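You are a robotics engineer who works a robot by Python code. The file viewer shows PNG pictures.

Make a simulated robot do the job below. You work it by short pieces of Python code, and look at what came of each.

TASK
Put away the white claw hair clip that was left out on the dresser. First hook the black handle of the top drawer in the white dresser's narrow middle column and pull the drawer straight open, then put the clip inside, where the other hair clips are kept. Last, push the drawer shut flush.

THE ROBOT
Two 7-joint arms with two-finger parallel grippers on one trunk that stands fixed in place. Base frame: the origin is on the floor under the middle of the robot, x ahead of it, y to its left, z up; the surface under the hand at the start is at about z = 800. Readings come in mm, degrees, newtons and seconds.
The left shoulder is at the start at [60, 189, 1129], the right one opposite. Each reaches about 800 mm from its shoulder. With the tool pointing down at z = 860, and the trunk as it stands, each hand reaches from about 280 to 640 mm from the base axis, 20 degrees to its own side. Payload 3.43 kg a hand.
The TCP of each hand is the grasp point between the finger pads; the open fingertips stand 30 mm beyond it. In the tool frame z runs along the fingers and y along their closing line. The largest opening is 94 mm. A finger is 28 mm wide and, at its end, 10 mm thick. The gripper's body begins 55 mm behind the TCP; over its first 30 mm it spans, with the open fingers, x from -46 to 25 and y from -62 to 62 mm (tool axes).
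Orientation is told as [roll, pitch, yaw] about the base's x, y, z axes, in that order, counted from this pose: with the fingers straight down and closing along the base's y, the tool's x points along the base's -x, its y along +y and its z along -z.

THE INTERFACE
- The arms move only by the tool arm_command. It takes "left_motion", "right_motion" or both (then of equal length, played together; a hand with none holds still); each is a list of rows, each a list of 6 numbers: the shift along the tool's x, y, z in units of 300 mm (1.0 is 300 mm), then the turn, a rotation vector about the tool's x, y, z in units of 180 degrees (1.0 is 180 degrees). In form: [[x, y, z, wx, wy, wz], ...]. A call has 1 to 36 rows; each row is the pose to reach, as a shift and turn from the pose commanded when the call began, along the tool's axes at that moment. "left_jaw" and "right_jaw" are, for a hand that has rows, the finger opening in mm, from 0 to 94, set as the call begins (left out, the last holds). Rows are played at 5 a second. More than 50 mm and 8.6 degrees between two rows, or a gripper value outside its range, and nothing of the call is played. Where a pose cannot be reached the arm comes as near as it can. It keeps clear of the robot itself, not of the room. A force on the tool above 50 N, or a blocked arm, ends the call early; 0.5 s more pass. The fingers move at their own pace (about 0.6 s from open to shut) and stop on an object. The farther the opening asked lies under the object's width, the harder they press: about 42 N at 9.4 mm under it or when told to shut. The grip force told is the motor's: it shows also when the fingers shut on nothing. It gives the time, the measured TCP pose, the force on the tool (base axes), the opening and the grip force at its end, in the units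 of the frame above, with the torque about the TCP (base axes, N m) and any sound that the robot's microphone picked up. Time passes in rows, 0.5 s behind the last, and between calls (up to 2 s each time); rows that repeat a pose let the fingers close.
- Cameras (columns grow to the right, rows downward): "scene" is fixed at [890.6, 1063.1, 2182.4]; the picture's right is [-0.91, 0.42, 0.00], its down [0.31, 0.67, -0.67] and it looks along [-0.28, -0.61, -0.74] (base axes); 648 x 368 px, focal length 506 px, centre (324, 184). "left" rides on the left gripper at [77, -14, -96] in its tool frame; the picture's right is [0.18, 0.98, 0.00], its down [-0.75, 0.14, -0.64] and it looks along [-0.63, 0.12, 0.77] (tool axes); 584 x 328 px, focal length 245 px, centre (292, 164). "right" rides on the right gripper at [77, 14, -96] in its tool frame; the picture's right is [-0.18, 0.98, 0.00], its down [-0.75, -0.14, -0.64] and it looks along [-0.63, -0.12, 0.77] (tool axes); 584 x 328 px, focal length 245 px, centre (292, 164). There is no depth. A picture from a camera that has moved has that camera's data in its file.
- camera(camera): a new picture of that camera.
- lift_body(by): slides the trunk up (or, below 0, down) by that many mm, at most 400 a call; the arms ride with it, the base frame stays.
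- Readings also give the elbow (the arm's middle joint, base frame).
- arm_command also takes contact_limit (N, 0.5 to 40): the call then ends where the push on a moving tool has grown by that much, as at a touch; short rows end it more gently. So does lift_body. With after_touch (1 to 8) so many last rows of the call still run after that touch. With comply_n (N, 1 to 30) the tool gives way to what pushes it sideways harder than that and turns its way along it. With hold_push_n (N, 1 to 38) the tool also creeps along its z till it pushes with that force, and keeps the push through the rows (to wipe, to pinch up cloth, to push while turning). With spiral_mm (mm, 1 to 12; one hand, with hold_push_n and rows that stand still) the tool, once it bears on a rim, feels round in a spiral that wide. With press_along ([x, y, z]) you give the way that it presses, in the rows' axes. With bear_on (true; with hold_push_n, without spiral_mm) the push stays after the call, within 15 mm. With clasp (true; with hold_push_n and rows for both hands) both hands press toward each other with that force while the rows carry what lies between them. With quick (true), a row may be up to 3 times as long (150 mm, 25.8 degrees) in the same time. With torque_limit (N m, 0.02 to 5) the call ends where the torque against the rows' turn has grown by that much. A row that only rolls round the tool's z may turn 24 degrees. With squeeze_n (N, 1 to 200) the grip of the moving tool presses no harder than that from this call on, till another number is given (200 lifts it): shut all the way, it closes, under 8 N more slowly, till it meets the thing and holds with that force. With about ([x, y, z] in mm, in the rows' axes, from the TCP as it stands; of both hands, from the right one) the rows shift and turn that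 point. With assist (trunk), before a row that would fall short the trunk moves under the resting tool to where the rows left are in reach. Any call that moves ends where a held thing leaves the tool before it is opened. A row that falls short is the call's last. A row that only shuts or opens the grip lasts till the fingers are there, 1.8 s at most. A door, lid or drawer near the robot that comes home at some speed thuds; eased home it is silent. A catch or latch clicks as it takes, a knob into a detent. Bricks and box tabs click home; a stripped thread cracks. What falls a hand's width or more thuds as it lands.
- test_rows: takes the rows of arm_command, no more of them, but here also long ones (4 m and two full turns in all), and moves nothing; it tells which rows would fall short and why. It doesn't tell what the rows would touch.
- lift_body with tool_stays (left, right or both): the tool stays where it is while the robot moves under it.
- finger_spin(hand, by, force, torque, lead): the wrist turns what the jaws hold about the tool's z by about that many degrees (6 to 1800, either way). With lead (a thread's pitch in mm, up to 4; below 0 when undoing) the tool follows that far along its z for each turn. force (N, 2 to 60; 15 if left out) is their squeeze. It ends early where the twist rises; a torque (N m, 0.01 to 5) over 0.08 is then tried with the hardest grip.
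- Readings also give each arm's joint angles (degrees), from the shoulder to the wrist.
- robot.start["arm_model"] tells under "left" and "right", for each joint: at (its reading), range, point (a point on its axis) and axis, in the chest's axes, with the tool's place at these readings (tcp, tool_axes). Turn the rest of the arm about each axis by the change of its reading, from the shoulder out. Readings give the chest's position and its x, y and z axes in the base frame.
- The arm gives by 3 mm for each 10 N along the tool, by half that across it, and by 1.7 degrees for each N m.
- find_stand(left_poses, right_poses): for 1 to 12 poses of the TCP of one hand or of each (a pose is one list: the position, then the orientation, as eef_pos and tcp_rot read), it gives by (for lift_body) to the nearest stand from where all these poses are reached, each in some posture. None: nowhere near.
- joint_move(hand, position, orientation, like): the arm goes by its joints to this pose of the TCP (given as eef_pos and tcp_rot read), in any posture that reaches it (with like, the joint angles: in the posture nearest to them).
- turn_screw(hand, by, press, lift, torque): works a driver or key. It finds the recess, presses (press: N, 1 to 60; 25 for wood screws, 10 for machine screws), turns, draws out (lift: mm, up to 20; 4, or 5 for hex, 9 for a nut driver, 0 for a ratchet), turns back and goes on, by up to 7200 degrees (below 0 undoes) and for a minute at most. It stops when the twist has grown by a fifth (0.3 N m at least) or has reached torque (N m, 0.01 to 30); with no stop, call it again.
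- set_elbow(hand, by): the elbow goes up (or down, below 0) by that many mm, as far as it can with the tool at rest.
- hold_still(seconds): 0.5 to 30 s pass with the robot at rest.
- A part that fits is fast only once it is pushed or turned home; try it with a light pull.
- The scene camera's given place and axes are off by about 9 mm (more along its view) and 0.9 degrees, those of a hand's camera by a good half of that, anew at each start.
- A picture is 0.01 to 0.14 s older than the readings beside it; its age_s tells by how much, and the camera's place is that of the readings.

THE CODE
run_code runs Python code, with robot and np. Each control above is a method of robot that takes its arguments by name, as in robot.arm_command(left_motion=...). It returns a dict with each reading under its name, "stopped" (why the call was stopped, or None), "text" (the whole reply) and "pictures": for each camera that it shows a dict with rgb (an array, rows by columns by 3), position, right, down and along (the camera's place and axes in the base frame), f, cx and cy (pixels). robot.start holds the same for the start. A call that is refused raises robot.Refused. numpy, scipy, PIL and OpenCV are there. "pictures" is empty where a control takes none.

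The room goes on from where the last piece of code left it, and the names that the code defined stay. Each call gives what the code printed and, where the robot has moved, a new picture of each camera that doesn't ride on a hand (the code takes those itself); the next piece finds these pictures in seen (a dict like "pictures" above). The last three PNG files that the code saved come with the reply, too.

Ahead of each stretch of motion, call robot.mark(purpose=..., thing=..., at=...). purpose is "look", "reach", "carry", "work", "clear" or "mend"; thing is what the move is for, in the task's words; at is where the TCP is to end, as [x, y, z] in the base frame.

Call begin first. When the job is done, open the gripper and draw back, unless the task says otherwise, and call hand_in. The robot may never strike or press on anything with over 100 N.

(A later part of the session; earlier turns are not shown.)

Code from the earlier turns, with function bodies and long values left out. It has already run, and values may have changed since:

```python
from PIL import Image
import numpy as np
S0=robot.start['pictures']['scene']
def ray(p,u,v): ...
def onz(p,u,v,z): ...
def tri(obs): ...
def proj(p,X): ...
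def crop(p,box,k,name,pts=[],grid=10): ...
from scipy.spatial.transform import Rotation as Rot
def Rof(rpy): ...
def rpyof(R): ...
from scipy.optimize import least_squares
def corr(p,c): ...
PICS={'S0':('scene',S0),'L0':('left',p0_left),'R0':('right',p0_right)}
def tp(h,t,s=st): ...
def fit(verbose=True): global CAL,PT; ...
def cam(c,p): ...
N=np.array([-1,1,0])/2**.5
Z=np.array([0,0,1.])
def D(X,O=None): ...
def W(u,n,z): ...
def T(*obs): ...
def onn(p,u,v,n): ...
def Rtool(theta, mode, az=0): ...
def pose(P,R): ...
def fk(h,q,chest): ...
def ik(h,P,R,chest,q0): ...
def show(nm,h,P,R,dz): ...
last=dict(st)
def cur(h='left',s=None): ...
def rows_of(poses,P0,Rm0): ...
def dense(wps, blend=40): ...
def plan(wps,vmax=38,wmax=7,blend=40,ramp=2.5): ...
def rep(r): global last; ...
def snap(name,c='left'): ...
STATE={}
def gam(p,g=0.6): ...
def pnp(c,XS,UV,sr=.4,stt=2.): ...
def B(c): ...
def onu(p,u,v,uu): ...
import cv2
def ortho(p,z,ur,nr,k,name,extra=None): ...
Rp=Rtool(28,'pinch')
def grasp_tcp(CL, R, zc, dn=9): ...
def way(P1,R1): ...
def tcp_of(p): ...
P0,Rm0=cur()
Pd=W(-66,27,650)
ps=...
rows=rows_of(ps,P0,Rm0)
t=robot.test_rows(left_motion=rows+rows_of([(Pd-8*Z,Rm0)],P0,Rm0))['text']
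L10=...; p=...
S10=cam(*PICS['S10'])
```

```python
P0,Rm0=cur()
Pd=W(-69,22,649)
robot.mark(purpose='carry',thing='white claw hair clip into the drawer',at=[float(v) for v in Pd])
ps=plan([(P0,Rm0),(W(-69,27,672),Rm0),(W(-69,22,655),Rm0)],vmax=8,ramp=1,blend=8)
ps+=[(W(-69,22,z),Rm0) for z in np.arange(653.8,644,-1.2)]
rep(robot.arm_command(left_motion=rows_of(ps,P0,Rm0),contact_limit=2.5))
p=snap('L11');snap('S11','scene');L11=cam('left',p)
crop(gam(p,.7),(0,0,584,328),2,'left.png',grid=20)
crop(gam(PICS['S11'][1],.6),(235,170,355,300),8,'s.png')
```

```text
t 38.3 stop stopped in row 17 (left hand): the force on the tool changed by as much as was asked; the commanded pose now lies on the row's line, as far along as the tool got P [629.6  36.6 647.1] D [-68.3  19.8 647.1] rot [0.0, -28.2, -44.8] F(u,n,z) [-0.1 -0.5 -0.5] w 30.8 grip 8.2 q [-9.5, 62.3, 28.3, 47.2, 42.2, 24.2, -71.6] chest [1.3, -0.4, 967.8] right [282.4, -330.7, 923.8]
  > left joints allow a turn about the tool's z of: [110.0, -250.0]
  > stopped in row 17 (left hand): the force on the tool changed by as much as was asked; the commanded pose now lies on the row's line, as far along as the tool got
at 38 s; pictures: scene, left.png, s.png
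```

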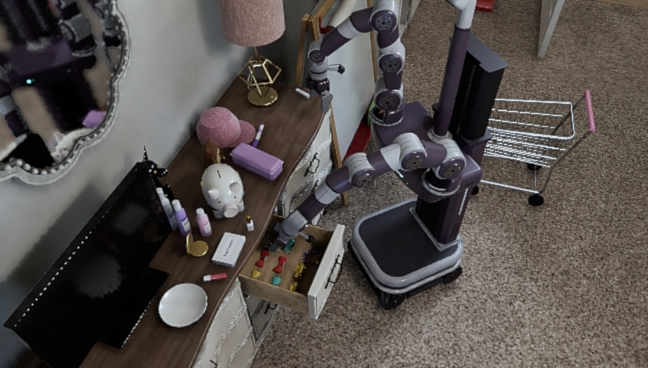

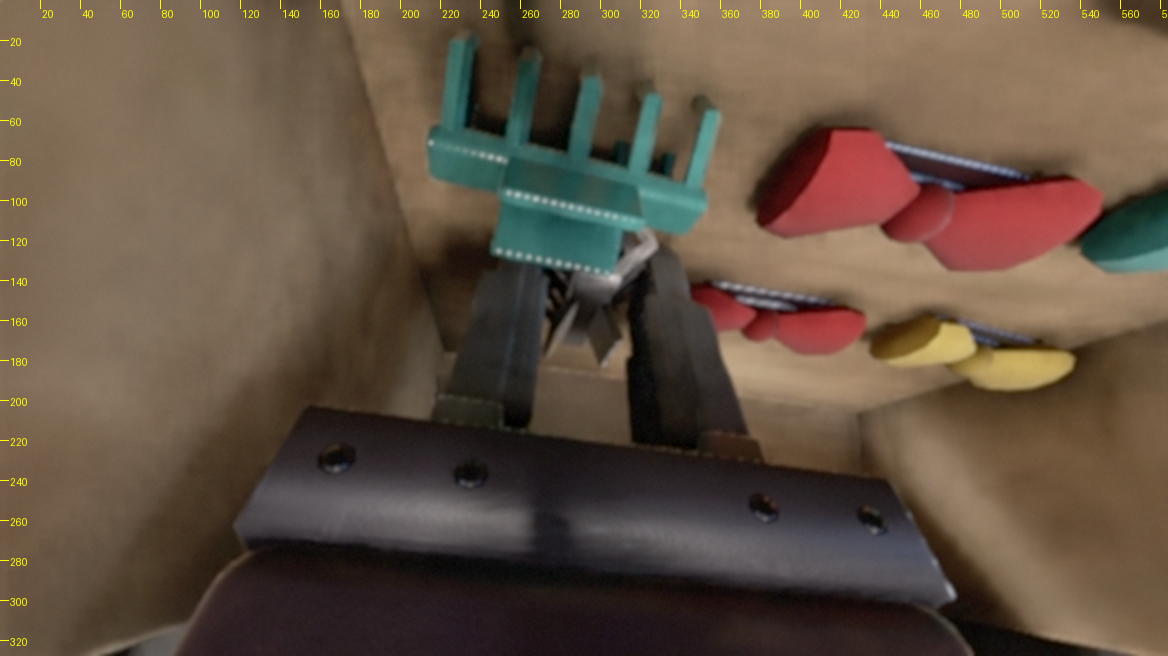

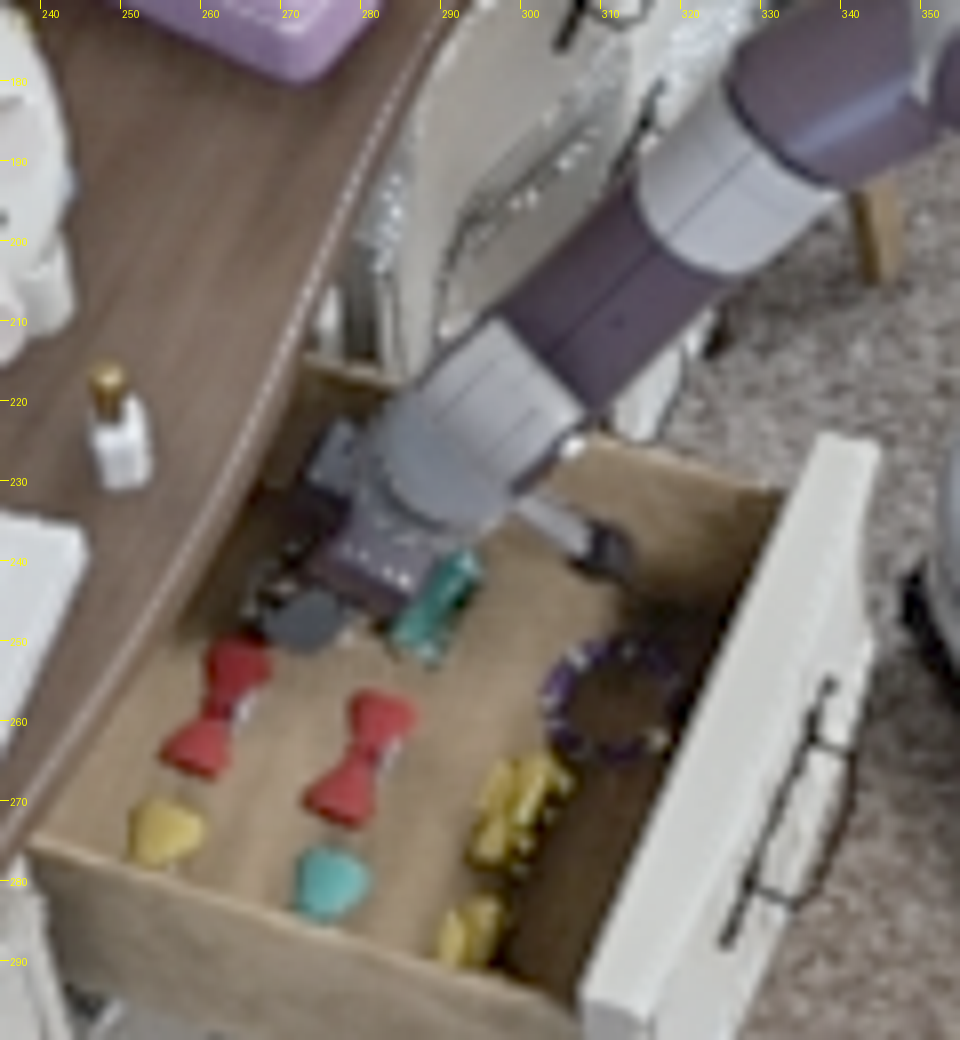

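```python
P0,Rm0=cur();Pset=P0.copy()
P1=P0-75*Rm0[:,2]
robot.mark(purpose='clear',thing='white claw hair clip',at=[float(v) for v in P1])
rep(robot.arm_command(left_motion=[[0]*6],left_jaw=40))
if last['left_width']>37:
    rep(robot.arm_command(left_motion=rows_of(plan([(P0,Rm0),(P1,Rm0)],vmax=22,ramp=3),P0,Rm0)))
p=snap('L12');snap('S12','scene')
crop(gam(p,.7),(0,0,584,328),2,'left.png',grid=20)
for th in (45,50,55):
    Rq=Rtool(th,'pinch')
    for n in (280,130,-2):
        show(f'push{th} {n}','left',W(0,n,713)-Rq@np.array([-14,0,30.]),Rq,-160)
    show('over','left',W(-5,325,815),Rq,-160)
```

```text
t 38.9 stop None P [629.4  36.6 647.1] D [-68.4  19.9 647.1] rot [0.0, -28.1, -44.8] F(u,n,z) [-0.1 -0.6 -0.3] w 39.7 grip 0.0 q [-9.5, 62.3, 28.3, 47.3, 42.1, 24.2, -71.5] chest [1.3, -0.4, 967.9] right [282.4, -330.7, 923.8]
  > left joints allow a turn about the tool's z of: [110.0, -250.0]
t 40.8 stop None P [602.7  62.1 715. ] D [-69.3  56.8 715. ] rot [0.0, -28.1, -44.8] F(u,n,z) [ 0.4 -0.5  0.9] w 39.7 grip 0.1 q [-6.9, 44.0, 36.0, 58.8, 44.4, 24.6, -76.1] chest [1.2, -0.3, 967.9] right [282.5, -330.6, 923.8]
  > left joints allow a turn about the tool's z of: [110.0, -260.0]
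push45 280   l [  33.   18.   72.   62.   72.   47. -139.] err 0.0 0.0 sh-wr 383 elb [ 234.  304. 1088.]
push45 130   l [  13.   28.   68.   45.   76.   38. -121.] err 0.0 0.0 sh-wr 438 elb [ 284.  242. 1058.]
push45 -2    l [  0.  52.  43.  36.  67.  33. -99.] err 0.0 0.0 sh-wr 518 elb [ 341.  192. 1019.]
over         l [  35.    6.   60.   78.   66.   50. -131.] err 0.0 0.0 sh-wr 363 elb [ 205.  292. 1160.]
push50 280   l [  35.   21.   71.   62.   77.   51. -145.] err 0.0 0.0 sh-wr 385 elb [ 235.  314. 1079.]
push50 130   l [  15.   29.   69.   44.   83.   42. -129.] err 0.0 0.0 sh-wr 435 elb [ 283.  248. 1049.]
push50 -2    l [   2.   51.   50.   30.   76.   35. -107.] err 0.0 0.0 sh-wr 512 elb [ 333.  197. 1004.]
over         l [  37.    8.   61.   78.   70.   54. -137.] err 0.0 0.0 sh-wr 361 elb [ 205.  300. 1152.]
push55 280   l [ 37.  50.  19. 100. -90. -54.  13.] err 0.0 0.0 sh-wr 389 elb [ 285.  360. 1096.]
push55 130   l [  16.   32.   68.   46.   91.   46. -137.] err 0.0 0.0 sh-wr 435 elb [ 285.  255. 1041.]
push55 -2    l [   3.   51.   55.   26.   85.   37. -115.] err 0.0 0.0 sh-wr 509 elb [328. 201. 992.]
over         l [  39.   46.   -7.  123.   83.   55. -158.] err 0.1 0.1 sh-wr 361 elb [ 249.  342. 1179.]
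at 41 s; pictures: scene, left.png
```

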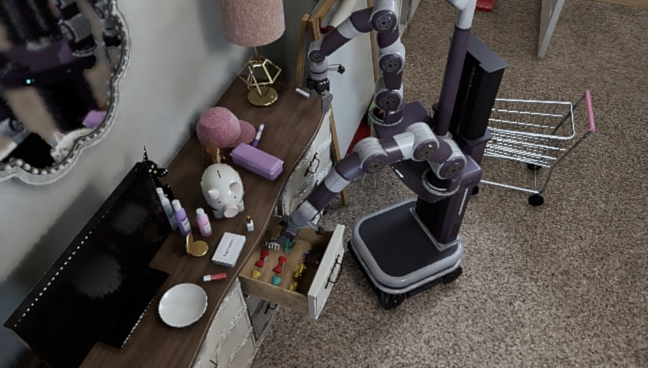

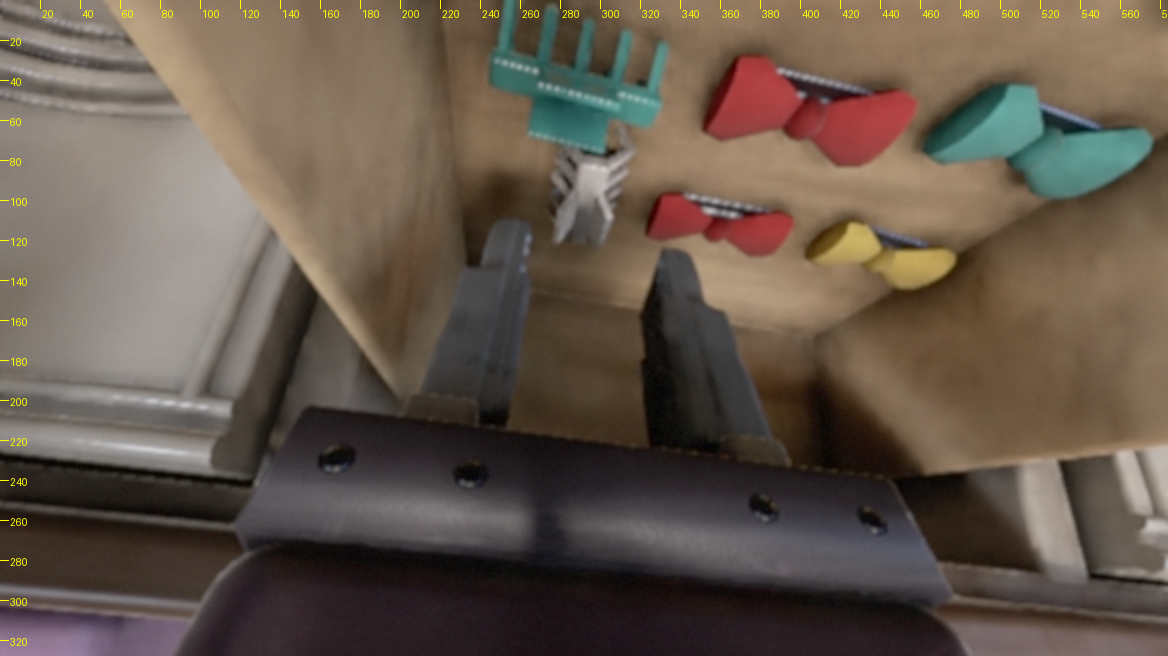

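```python
P10,R10=cur('left',STATE['S10'])
def f(x): return np.r_[proj(S10,P10+R10@np.array([x[0],x[1],x[2]]))-(279.3,225.3),proj(S10,P10+R10@np.array([x[0],-x[1],x[2]]))-(285,217.3)]
s=least_squares(f,[-50,20,-90]);print('rear box corner',s.x.round(1),s.fun.round(1))
Rq=Rtool(48,'pinch')
def push_tcp(n,z=707): return W(1,n,z)-Rq@np.array([-14,0,30.])
Pend=push_tcp(-2)
for t in [(-46,0,-55),(s.x[0],0,s.x[2]),(s.x[0],0,s.x[2]+25),(14,0,30),(84,-18,-104)]: print(t,D(Pend+Rq@np.array(t,float)))
P0,Rm0=cur()
ps=plan([(P0,Rm0),(W(-62,118,830),Rm0),(W(-8,308,826),Rtool(40,'pinch')),(push_tcp(278),Rq)],vmax=40,blend=[45,50],ramp=2.5)
for P,R in ps: print(D(P),'tips',D(P+R@np.array([-14,0,30.]))[1:],D(P+R@np.array([14,0,30.]))[1:],'cam',D(P+R@np.array([84,-18,-104.]))[1:])
rows=rows_of(ps,P0,Rm0)
print(len(rows),robot.test_rows(left_motion=rows+rows_of([(push_tcp(n),Rq) for n in (200,100,-6)],P0,Rm0))['text'])
```

```text
rear box corner [-44.9  19.4 -84.8] [ 0.6  0.3 -0.7 -0.3]
(-46, 0, -55) [  1.   39.8 787.7]
(np.float64(-44.90083743273239), 0, np.float64(-84.81172396824267)) [  1.   62.6 806.8]
(np.float64(-44.90083743273239), 0, np.float64(-59.811723968242674)) [  1.   44.1 790.1]
(14, 0, 30) [  1.   16.7 686.2]
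(84, -18, -104) [-17.  163.2 723.8]
[-68.9  60.5 721.8] tips [ 34. 702.] [ 58.7 688.8] cam [183.5 774. ]
[-67.6  71.4 742.4] tips [ 44.9 722.5] [ 69.6 709.3] cam [194.4 794.5]
[-65.4  89.6 776.6] tips [ 63.1 756.7] [ 87.8 743.5] cam [212.6 828.7]
[-62.4 110.2 809.1] tips [ 83.7 789.2] [108.4 776.1] cam [233.2 861.3]
[-54.8 142.9 827.4] tips [115.9 808.2] [140.3 794.4] cam [267.1 876.6]
[-44.3 180.1 828.7] tips [152.4 810.7] [176.1 795.8] cam [306.4 872.4]
[-33.7 217.4 827.9] tips [189. 811.] [212.1 795.2] cam [345.4 866.4]
[-23.1 254.8 827.1] tips [225.6 811.4] [248.1 794.7] cam [384.2 860.4]
[-12.4 290.5 818.6] tips [260.5 804.5] [282.1 786.6] cam [421.5 844.9]
[ -4.9 308.1 786.2] tips [277.4 773.8] [297.9 754.7] cam [440.4 805.3]
[ -1.5 309.2 747.6] tips [277.9 736.7] [297.5 716.6] cam [442.3 760. ]
[4.000e-01 3.095e+02 7.244e+02] tips [278.  714.4] [296.9 693.8] cam [443.  732.9]
[  1.  309.7 716.7] tips [278. 707.] [296.7 686.2] cam [443.2 723.8]
13 every row is in reach
at 41 s; pictures: scene
```

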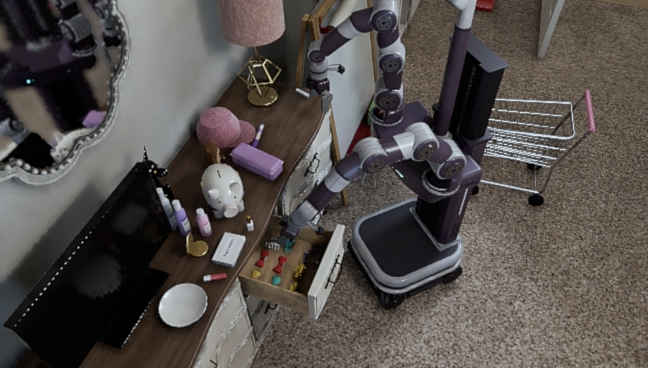

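```python
def push_tcp(n,z=709): return W(1,n,z)-Rq@np.array([-14,0,30.])
P0,Rm0=cur()
ps=plan([(P0,Rm0),(W(-62,118,830),Rm0),(W(-8,322,830),Rtool(40,'pinch')),(push_tcp(277),Rq)],vmax=38,blend=[45,50],ramp=3)
rows=rows_of(ps,P0,Rm0);t=robot.test_rows(left_motion=rows)['text'];print(t)
if 'every row' in t:
    robot.mark(purpose='reach',thing='front of the top middle drawer',at=[float(v) for v in push_tcp(277)])
    rep(robot.arm_command(left_motion=rows,left_jaw=0))
    p=snap('L13');snap('S13','scene');S13=cam(*PICS['S13'])
    crop(gam(p,.8),(0,0,584,328),2,'left.png',[proj(cam('left',p),PT[n]+257*N) for n in ['tR','tL','tcR','tlR','tm','tlL','tcL']],grid=20)
    crop(gam(S13,.6),(235,200,375,330),8,'s.png',[proj(S13,PT[n]+257*N) for n in ['tR','tL']])
```

```text
every row is in reach
t 44.0 stop None P [476.2 289.2 714.8] D [  1.8 306.9 714.8] rot [-0.2, -48.5, -45.5] F(u,n,z) [ 0.2 -0.4  0. ] w 0.0 grip 32.6 q [34.4, 23.3, 67.3, 62.7, 76.1, 49.5, -144.3] chest [1.2, 0.6, 968.4] right [282.5, -329.3, 924.1]
  > left joints allow a turn about the tool's z of: [40.0, -330.0]
at 44 s; pictures: scene, left.png, s.png
```

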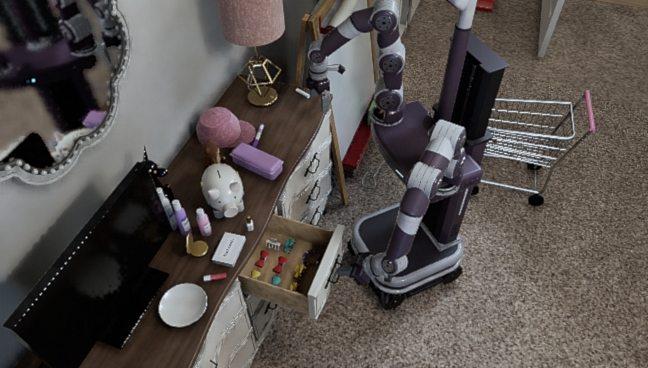

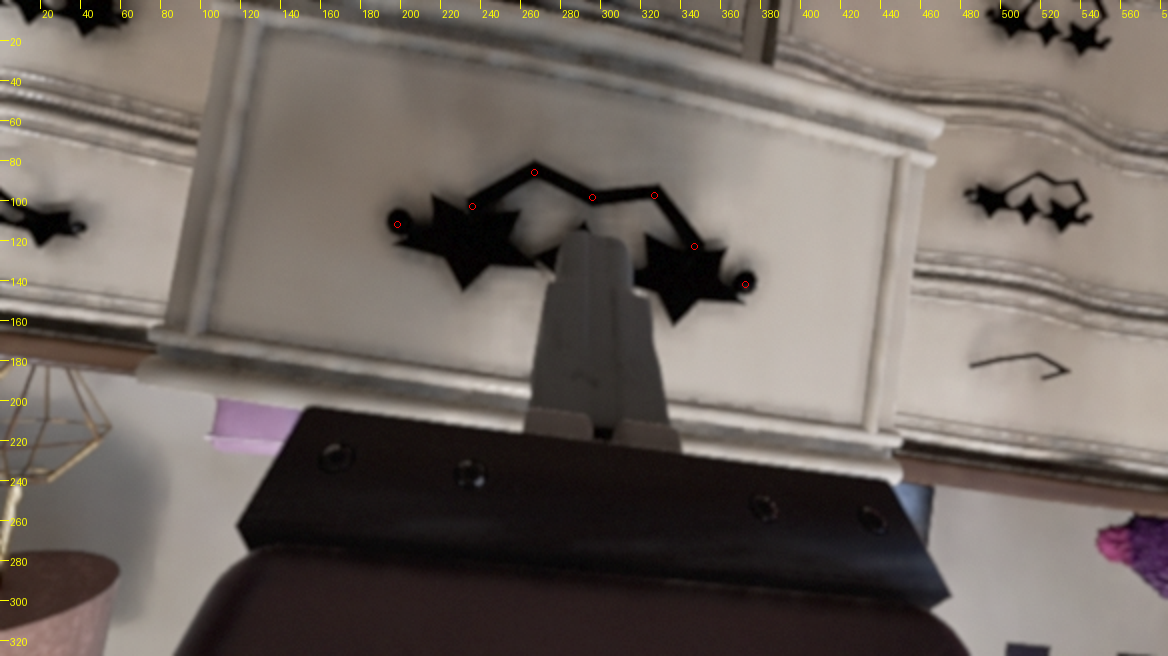

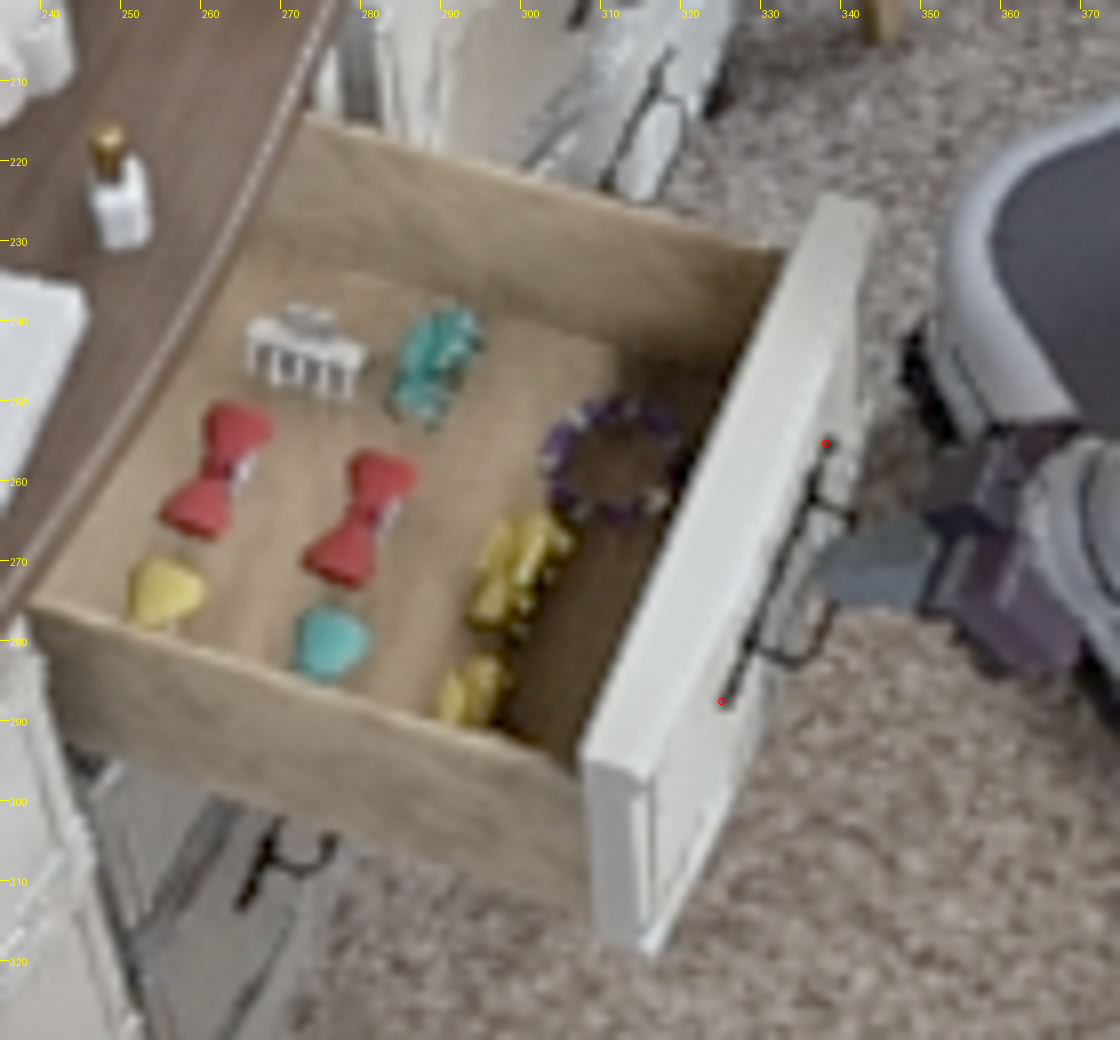

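```python
P0,Rm0=cur();Pp,Rpp=tcp_of(PICS['L13'][1]);print(D(Pp),rpyof(Rpp).round(1))
Rm0=Rot.from_matrix([Rm0,Rq]).mean().as_matrix()
n0=D(P0+Rm0@np.array([-14,0,30.]))[1];print(n0)
robot.mark(purpose='work',thing='push the top middle drawer shut',at=[float(v) for v in push_tcp(-2)])
v=np.array([3,5,5,5,5,6,8,10,12]+[14]*12+[12,10,7,4,2],float);v*=(n0-14)/v.sum();ds=np.cumsum(v)
ps=[(P0-d*N+1.0*d/ds[-1]*Z,Rm0) for d in ds]
rep(robot.arm_command(left_motion=rows_of(ps,P0,Rm0)))
P,R=cur();print('tip',D(P+R@np.array([-14,0,30.])))
p=snap('L14');snap('S14','scene');S14=cam(*PICS['S14'])
crop(gam(p,.8),(0,0,584,328),2,'left.png',[proj(cam('left',p),PT[n]) for n in ['tR','tL','tcR','tlR','tm','tlL','tcL']],grid=20)
crop(gam(S14,.6),(225,190,335,300),9,'s.png',[proj(S14,PT[n]) for n in ['tR','tL']])
```

```text
[  2.8 306.9 715.8] [ -0.2 -48.5 -45.4]
275.2
t 49.5 stop None P [659.8 105.8 716.1] D [  2.   47.4 716.1] rot [0.0, -48.0, -45.3] F(u,n,z) [0.4 4.7 0.2] w 0.0 grip 32.4 q [2.9, 51.3, 41.7, 43.1, 79.2, 34.3, -113.8] chest [1.5, 0.5, 968.5] right [282.5, -329.4, 924.2]
  > left joints allow a turn about the tool's z of: [80.0, -300.0]
tip [  1.8  15.7 706.4]
at 50 s; pictures: scene, left.png, s.png
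```

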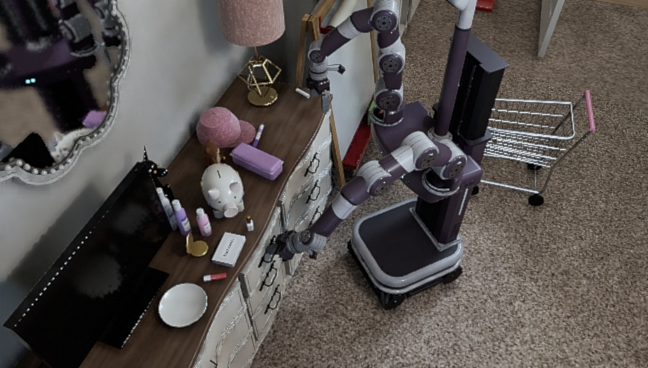

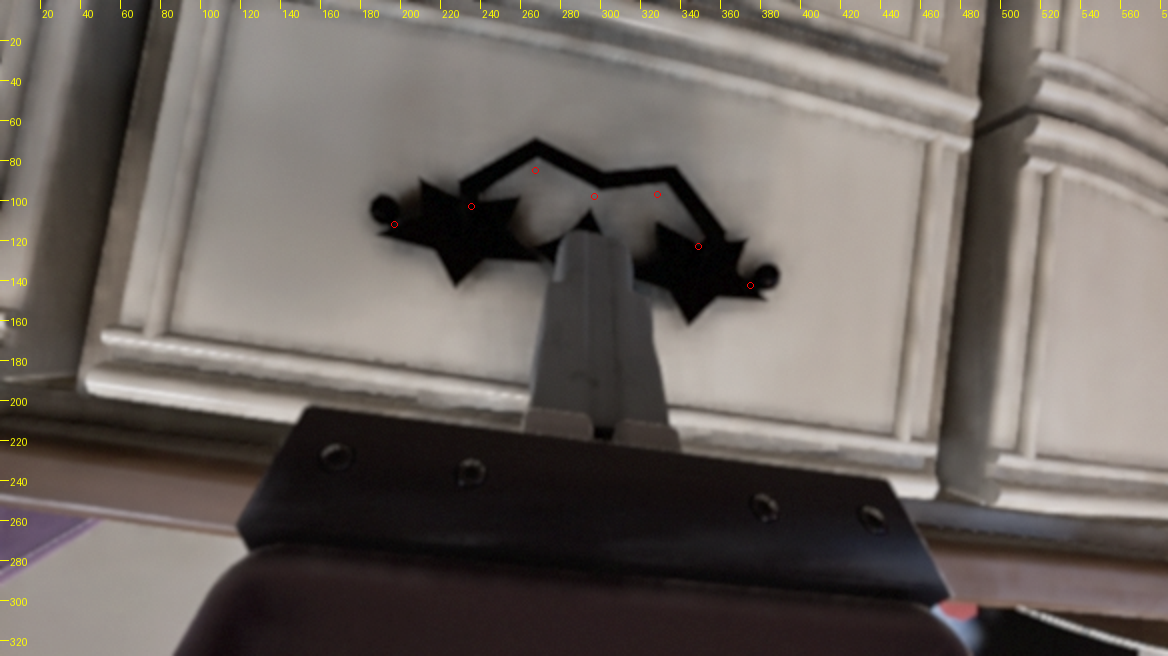

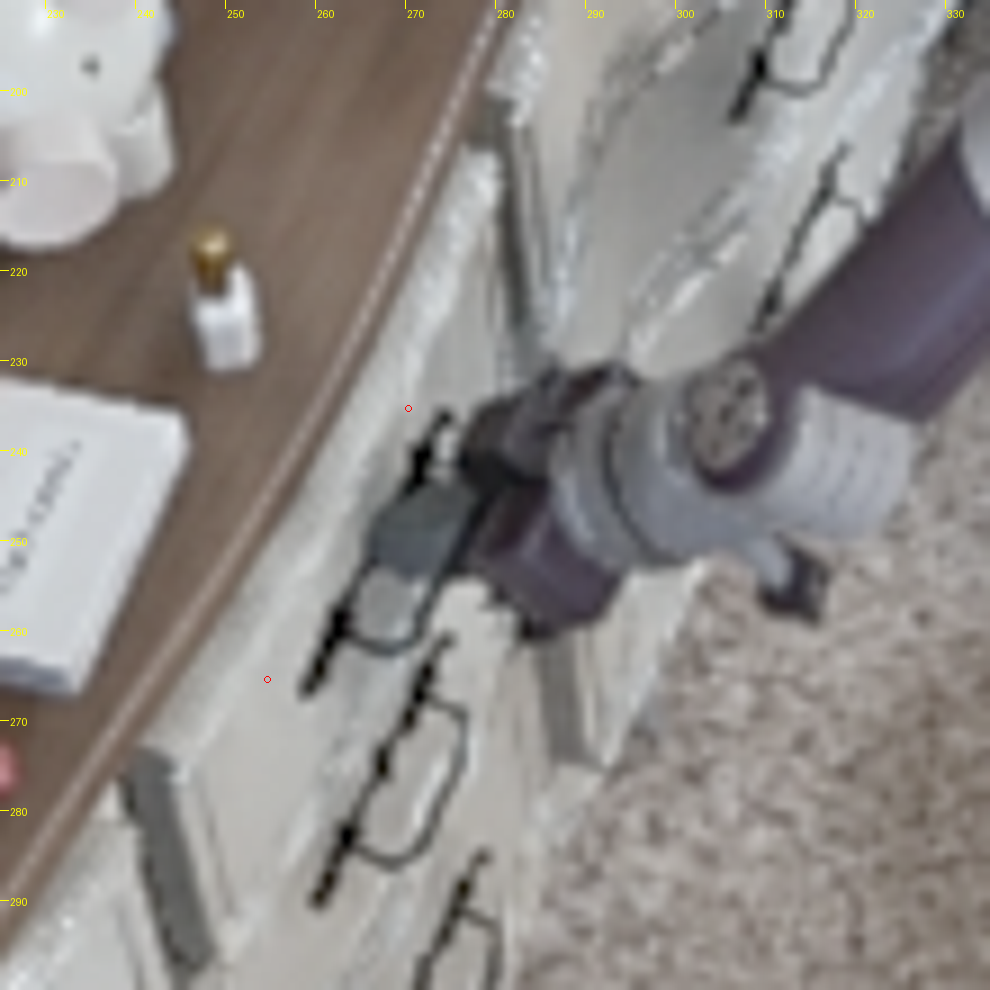

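```python
print('handle now',D(onz(S14,274.6,236.2,685.5)),D(onz(S14,259.2,266.8,685.5)))
P0,Rm0=cur()
robot.mark(purpose='work',thing='push the top middle drawer shut',at=[float(v) for v in P0-16*N])
ds=[3,6,9,11.5,13.5,15,16.3,17.6,18.9,20.2,21.5,22.8,24]
rep(robot.arm_command(left_motion=rows_of([(P0-d*N,Rm0) for d in ds],P0,Rm0),contact_limit=9))
P,R=cur();print('tip',D(P+R@np.array([-14,0,30.])))
p=snap('L15');snap('S15','scene');S15=cam(*PICS['S15'])
crop(gam(p,.8),(0,0,584,328),2,'left.png',[proj(cam('left',p),PT[n]) for n in ['tR','tL','tcR','tlR','tm','tlL','tcL']],grid=20)
crop(gam(S15,.6),(225,190,335,300),9,'s.png',[proj(S15,PT[n]) for n in ['tR','tL']])
```

```text
handle now [-66.9  17.3 685.5] [ 67.3  18.3 685.5]
t 52.2 stop stopped in row 11 (left hand): the force on the tool changed by as much as was asked; the commanded pose now lies on the row's line, as far along as the tool got P [672.3  94.5 716.5] D [  2.8  30.5 716.5] rot [-0.4, -47.6, -45.3] F(u,n,z) [0.  5.2 0.1] w 0.0 grip 32.5 q [1.7, 55.1, 37.4, 41.6, 75.9, 34.1, -109.1] chest [1.3, 0.4, 968.5] right [282.2, -329.7, 924.2]
  > left joints allow a turn about the tool's z of: [80.0, -290.0]
  > stopped in row 11 (left hand): the force on the tool changed by as much as was asked; the commanded pose now lies on the row's line, as far along as the tool got
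tip [  2.5  -1.1 706.6]
at 52 s; pictures: scene, left.png, s.png
```

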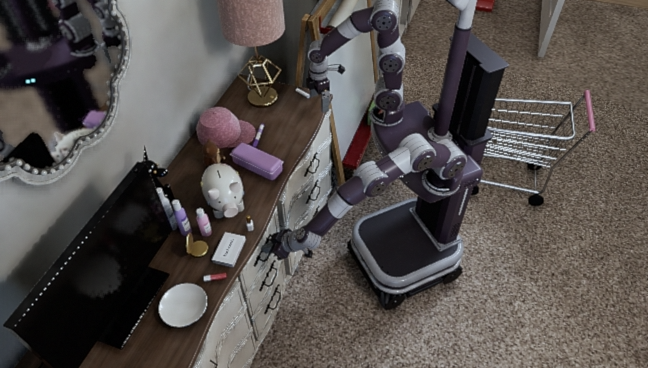

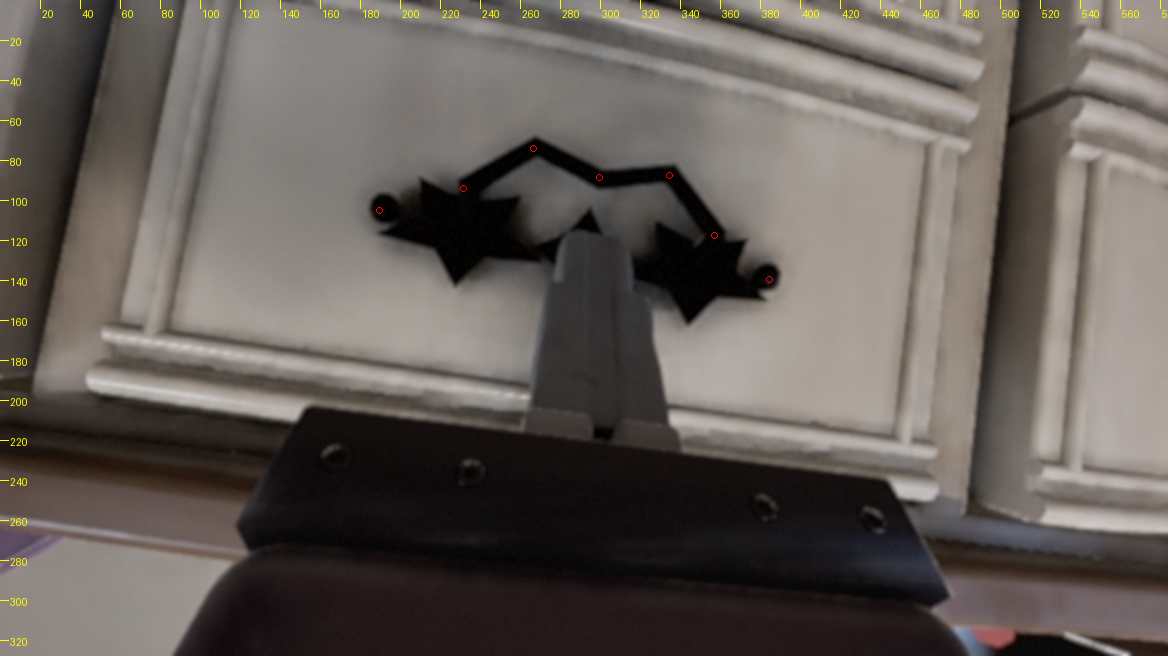

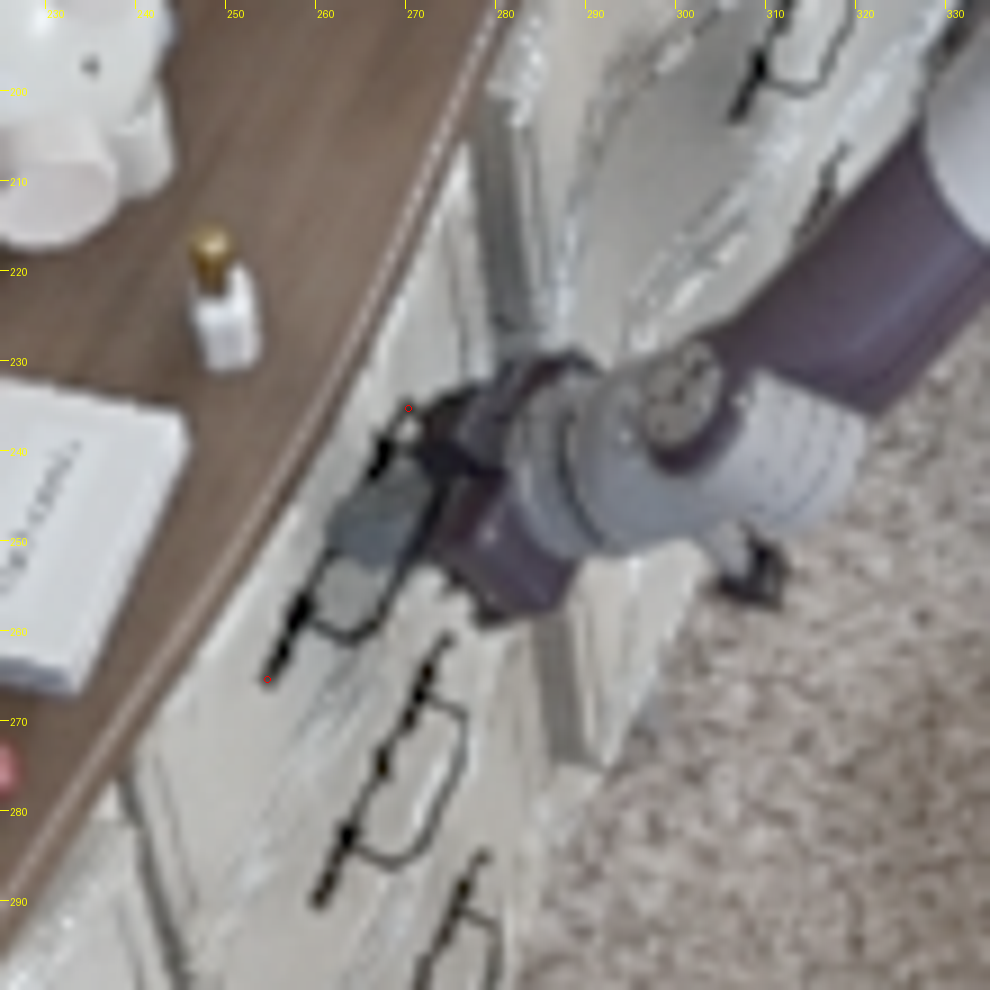

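```python
P0,Rm0=cur()
Pf=W(0,190,830)
robot.mark(purpose='clear',thing='top middle drawer',at=[float(v) for v in Pf])
rep(robot.arm_command(left_motion=rows_of(plan([(P0,Rm0),(P0+35*N+20*Z,Rm0)],vmax=25,ramp=2),P0,Rm0)))
P0,Rm0=cur()
rep(robot.arm_command(left_motion=rows_of(plan([(P0,Rm0),(Pf,Rtool(40,'pinch'))],vmax=38,ramp=2),P0,Rm0),left_jaw=94))
p=snap('L16');snap('S16','scene');S16=PICS['S16'][1]
crop(gam(p,.8),(0,0,584,328),2,'left.png',[proj(cam('left',p),PT[n]) for n in ['tR','tL','tlR','tlL','mR','mL','mlR','mlL']],grid=20)
box=(150,70,340,340)
a=Image.fromarray(S0['rgb']).crop(box).resize((760,1080),Image.BICUBIC);b=Image.fromarray(S16['rgb']).crop(box).resize((760,1080),Image.BICUBIC)
im=Image.new('RGB',(1520,1080));im.paste(a,(0,0));im.paste(b,(760,0));im.save('s.png')
def shift(box):
    g=[cv2.GaussianBlur(cv2.cvtColor(q['rgb'],cv2.COLOR_RGB2GRAY).astype(np.float32),(0,0),.8)[box[1]:box[3],box[0]:box[2]] for q in (S0,S16)]
    cc,w=cv2.findTransformECC(g[0],g[1],np.eye(2,3,dtype=np.float32),cv2.MOTION_TRANSLATION,(3,100,1e-6),None,1);return round(cc,3),w[:,2].round(2)
print('top handle',shift((253,250,271,268)),'bottom handle',shift((262,296,281,316)),'cards',shift((212,230,246,268)))
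```

```text
t 53.4 stop None P [648.7 120.1 736.3] D [  4.2  65.3 736.3] rot [0.1, -48.3, -45.0] F(u,n,z) [ 0.2 -0.8  0.2] w 0.0 grip 32.1 q [4.6, 44.3, 45.8, 46.7, 79.8, 35.3, -115.7] chest [1.6, 0.1, 968.5] right [282.5, -329.7, 924.0]
  > left joints allow a turn about the tool's z of: [80.0, -300.0]
t 55.3 stop None P [557.7 204.6 831.5] D [-4.000e-01  1.894e+02  8.315e+02] rot [-0.2, -40.1, -45.3] F(u,n,z) [ 0.2 -0.4  1.5] w 93.7 grip 0.0 q [15.2, 17.0, 47.5, 70.9, 60.9, 40.0, -107.6] chest [1.3, 0.3, 968.4] right [282.7, -329.6, 924.0]
  > left joints allow a turn about the tool's z of: [80.0, -290.0]
top handle (0.88, array([ 0.16, -0.05], dtype=float32)) bottom handle (0.986, array([-0.06, -0.02], dtype=float32)) cards (1.0, array([ 0.02, -0.01], dtype=float32))
at 55 s; pictures: scene, left.png, s.png
```

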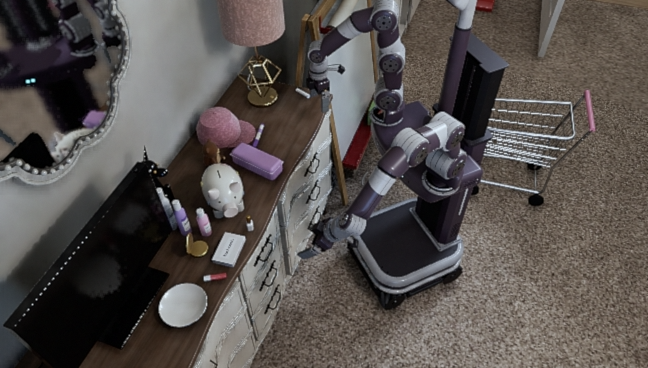

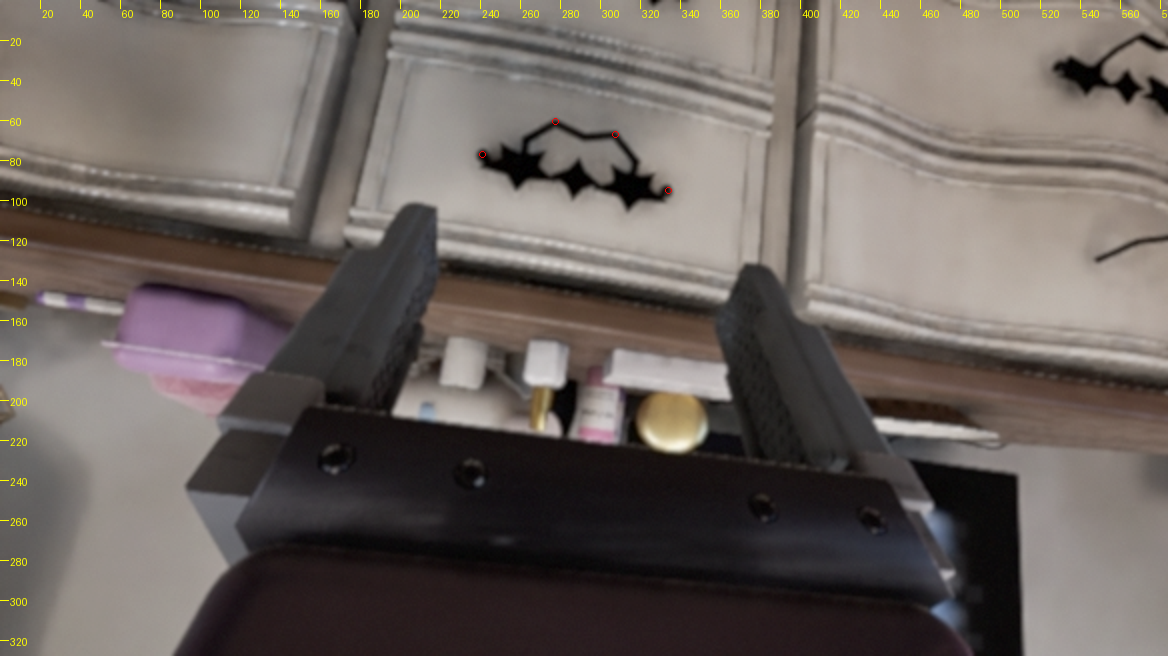

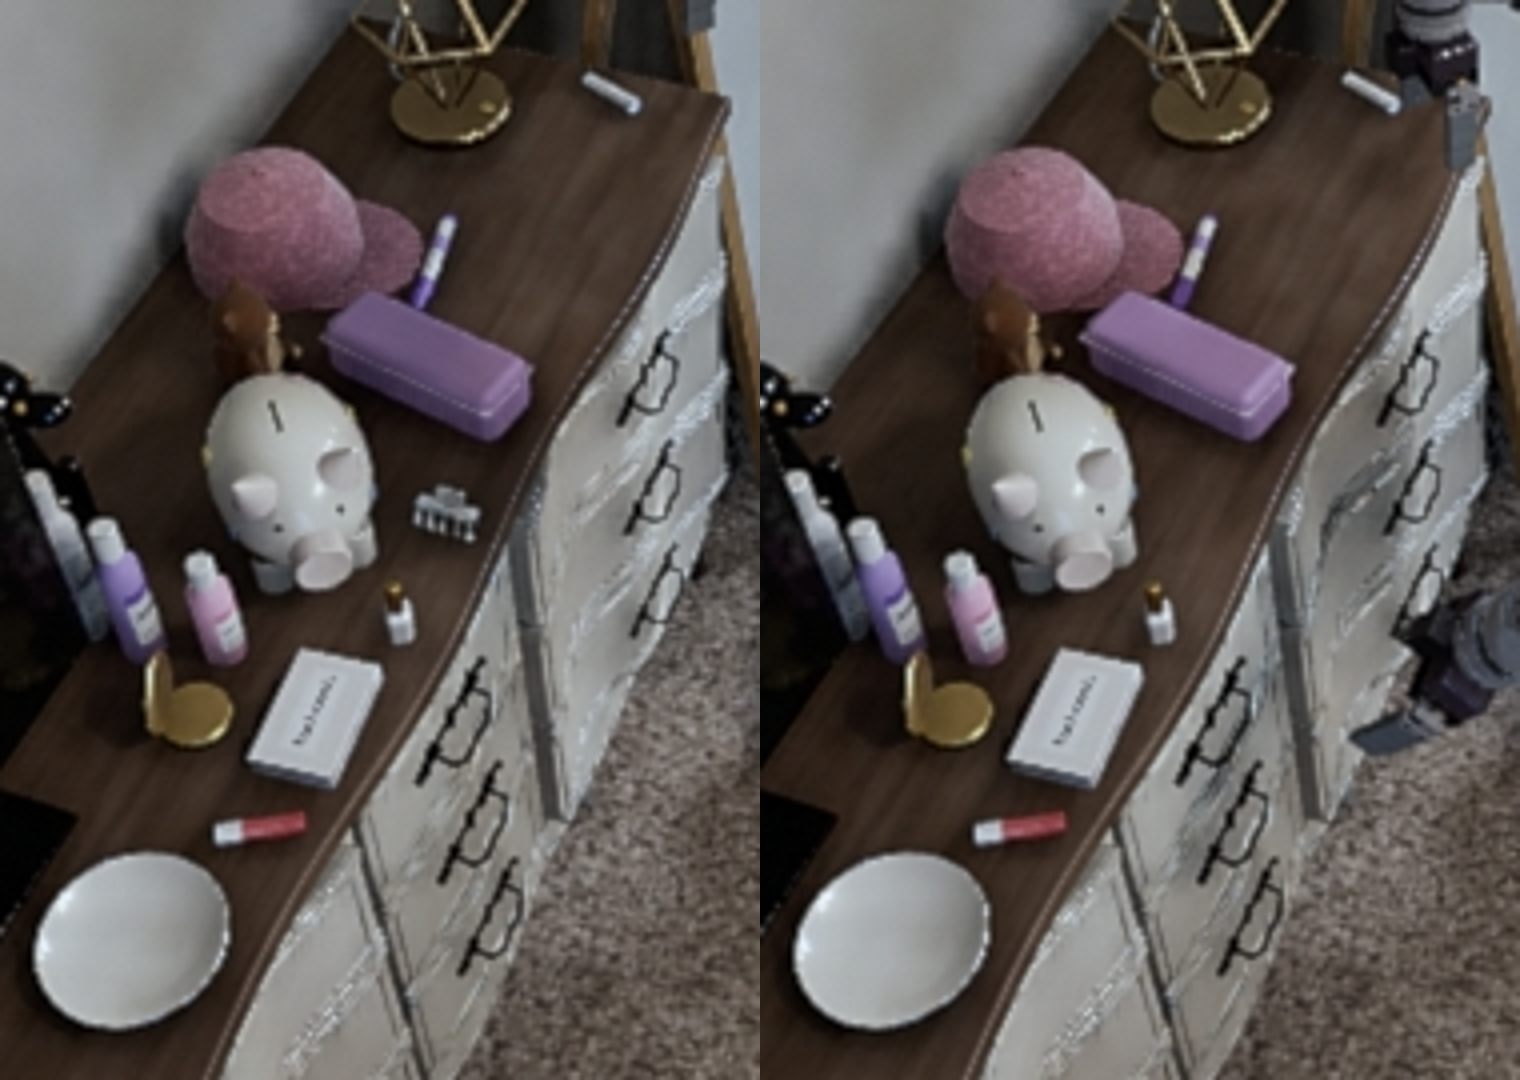

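Request:
hand_in()

```text
Handed in.
```

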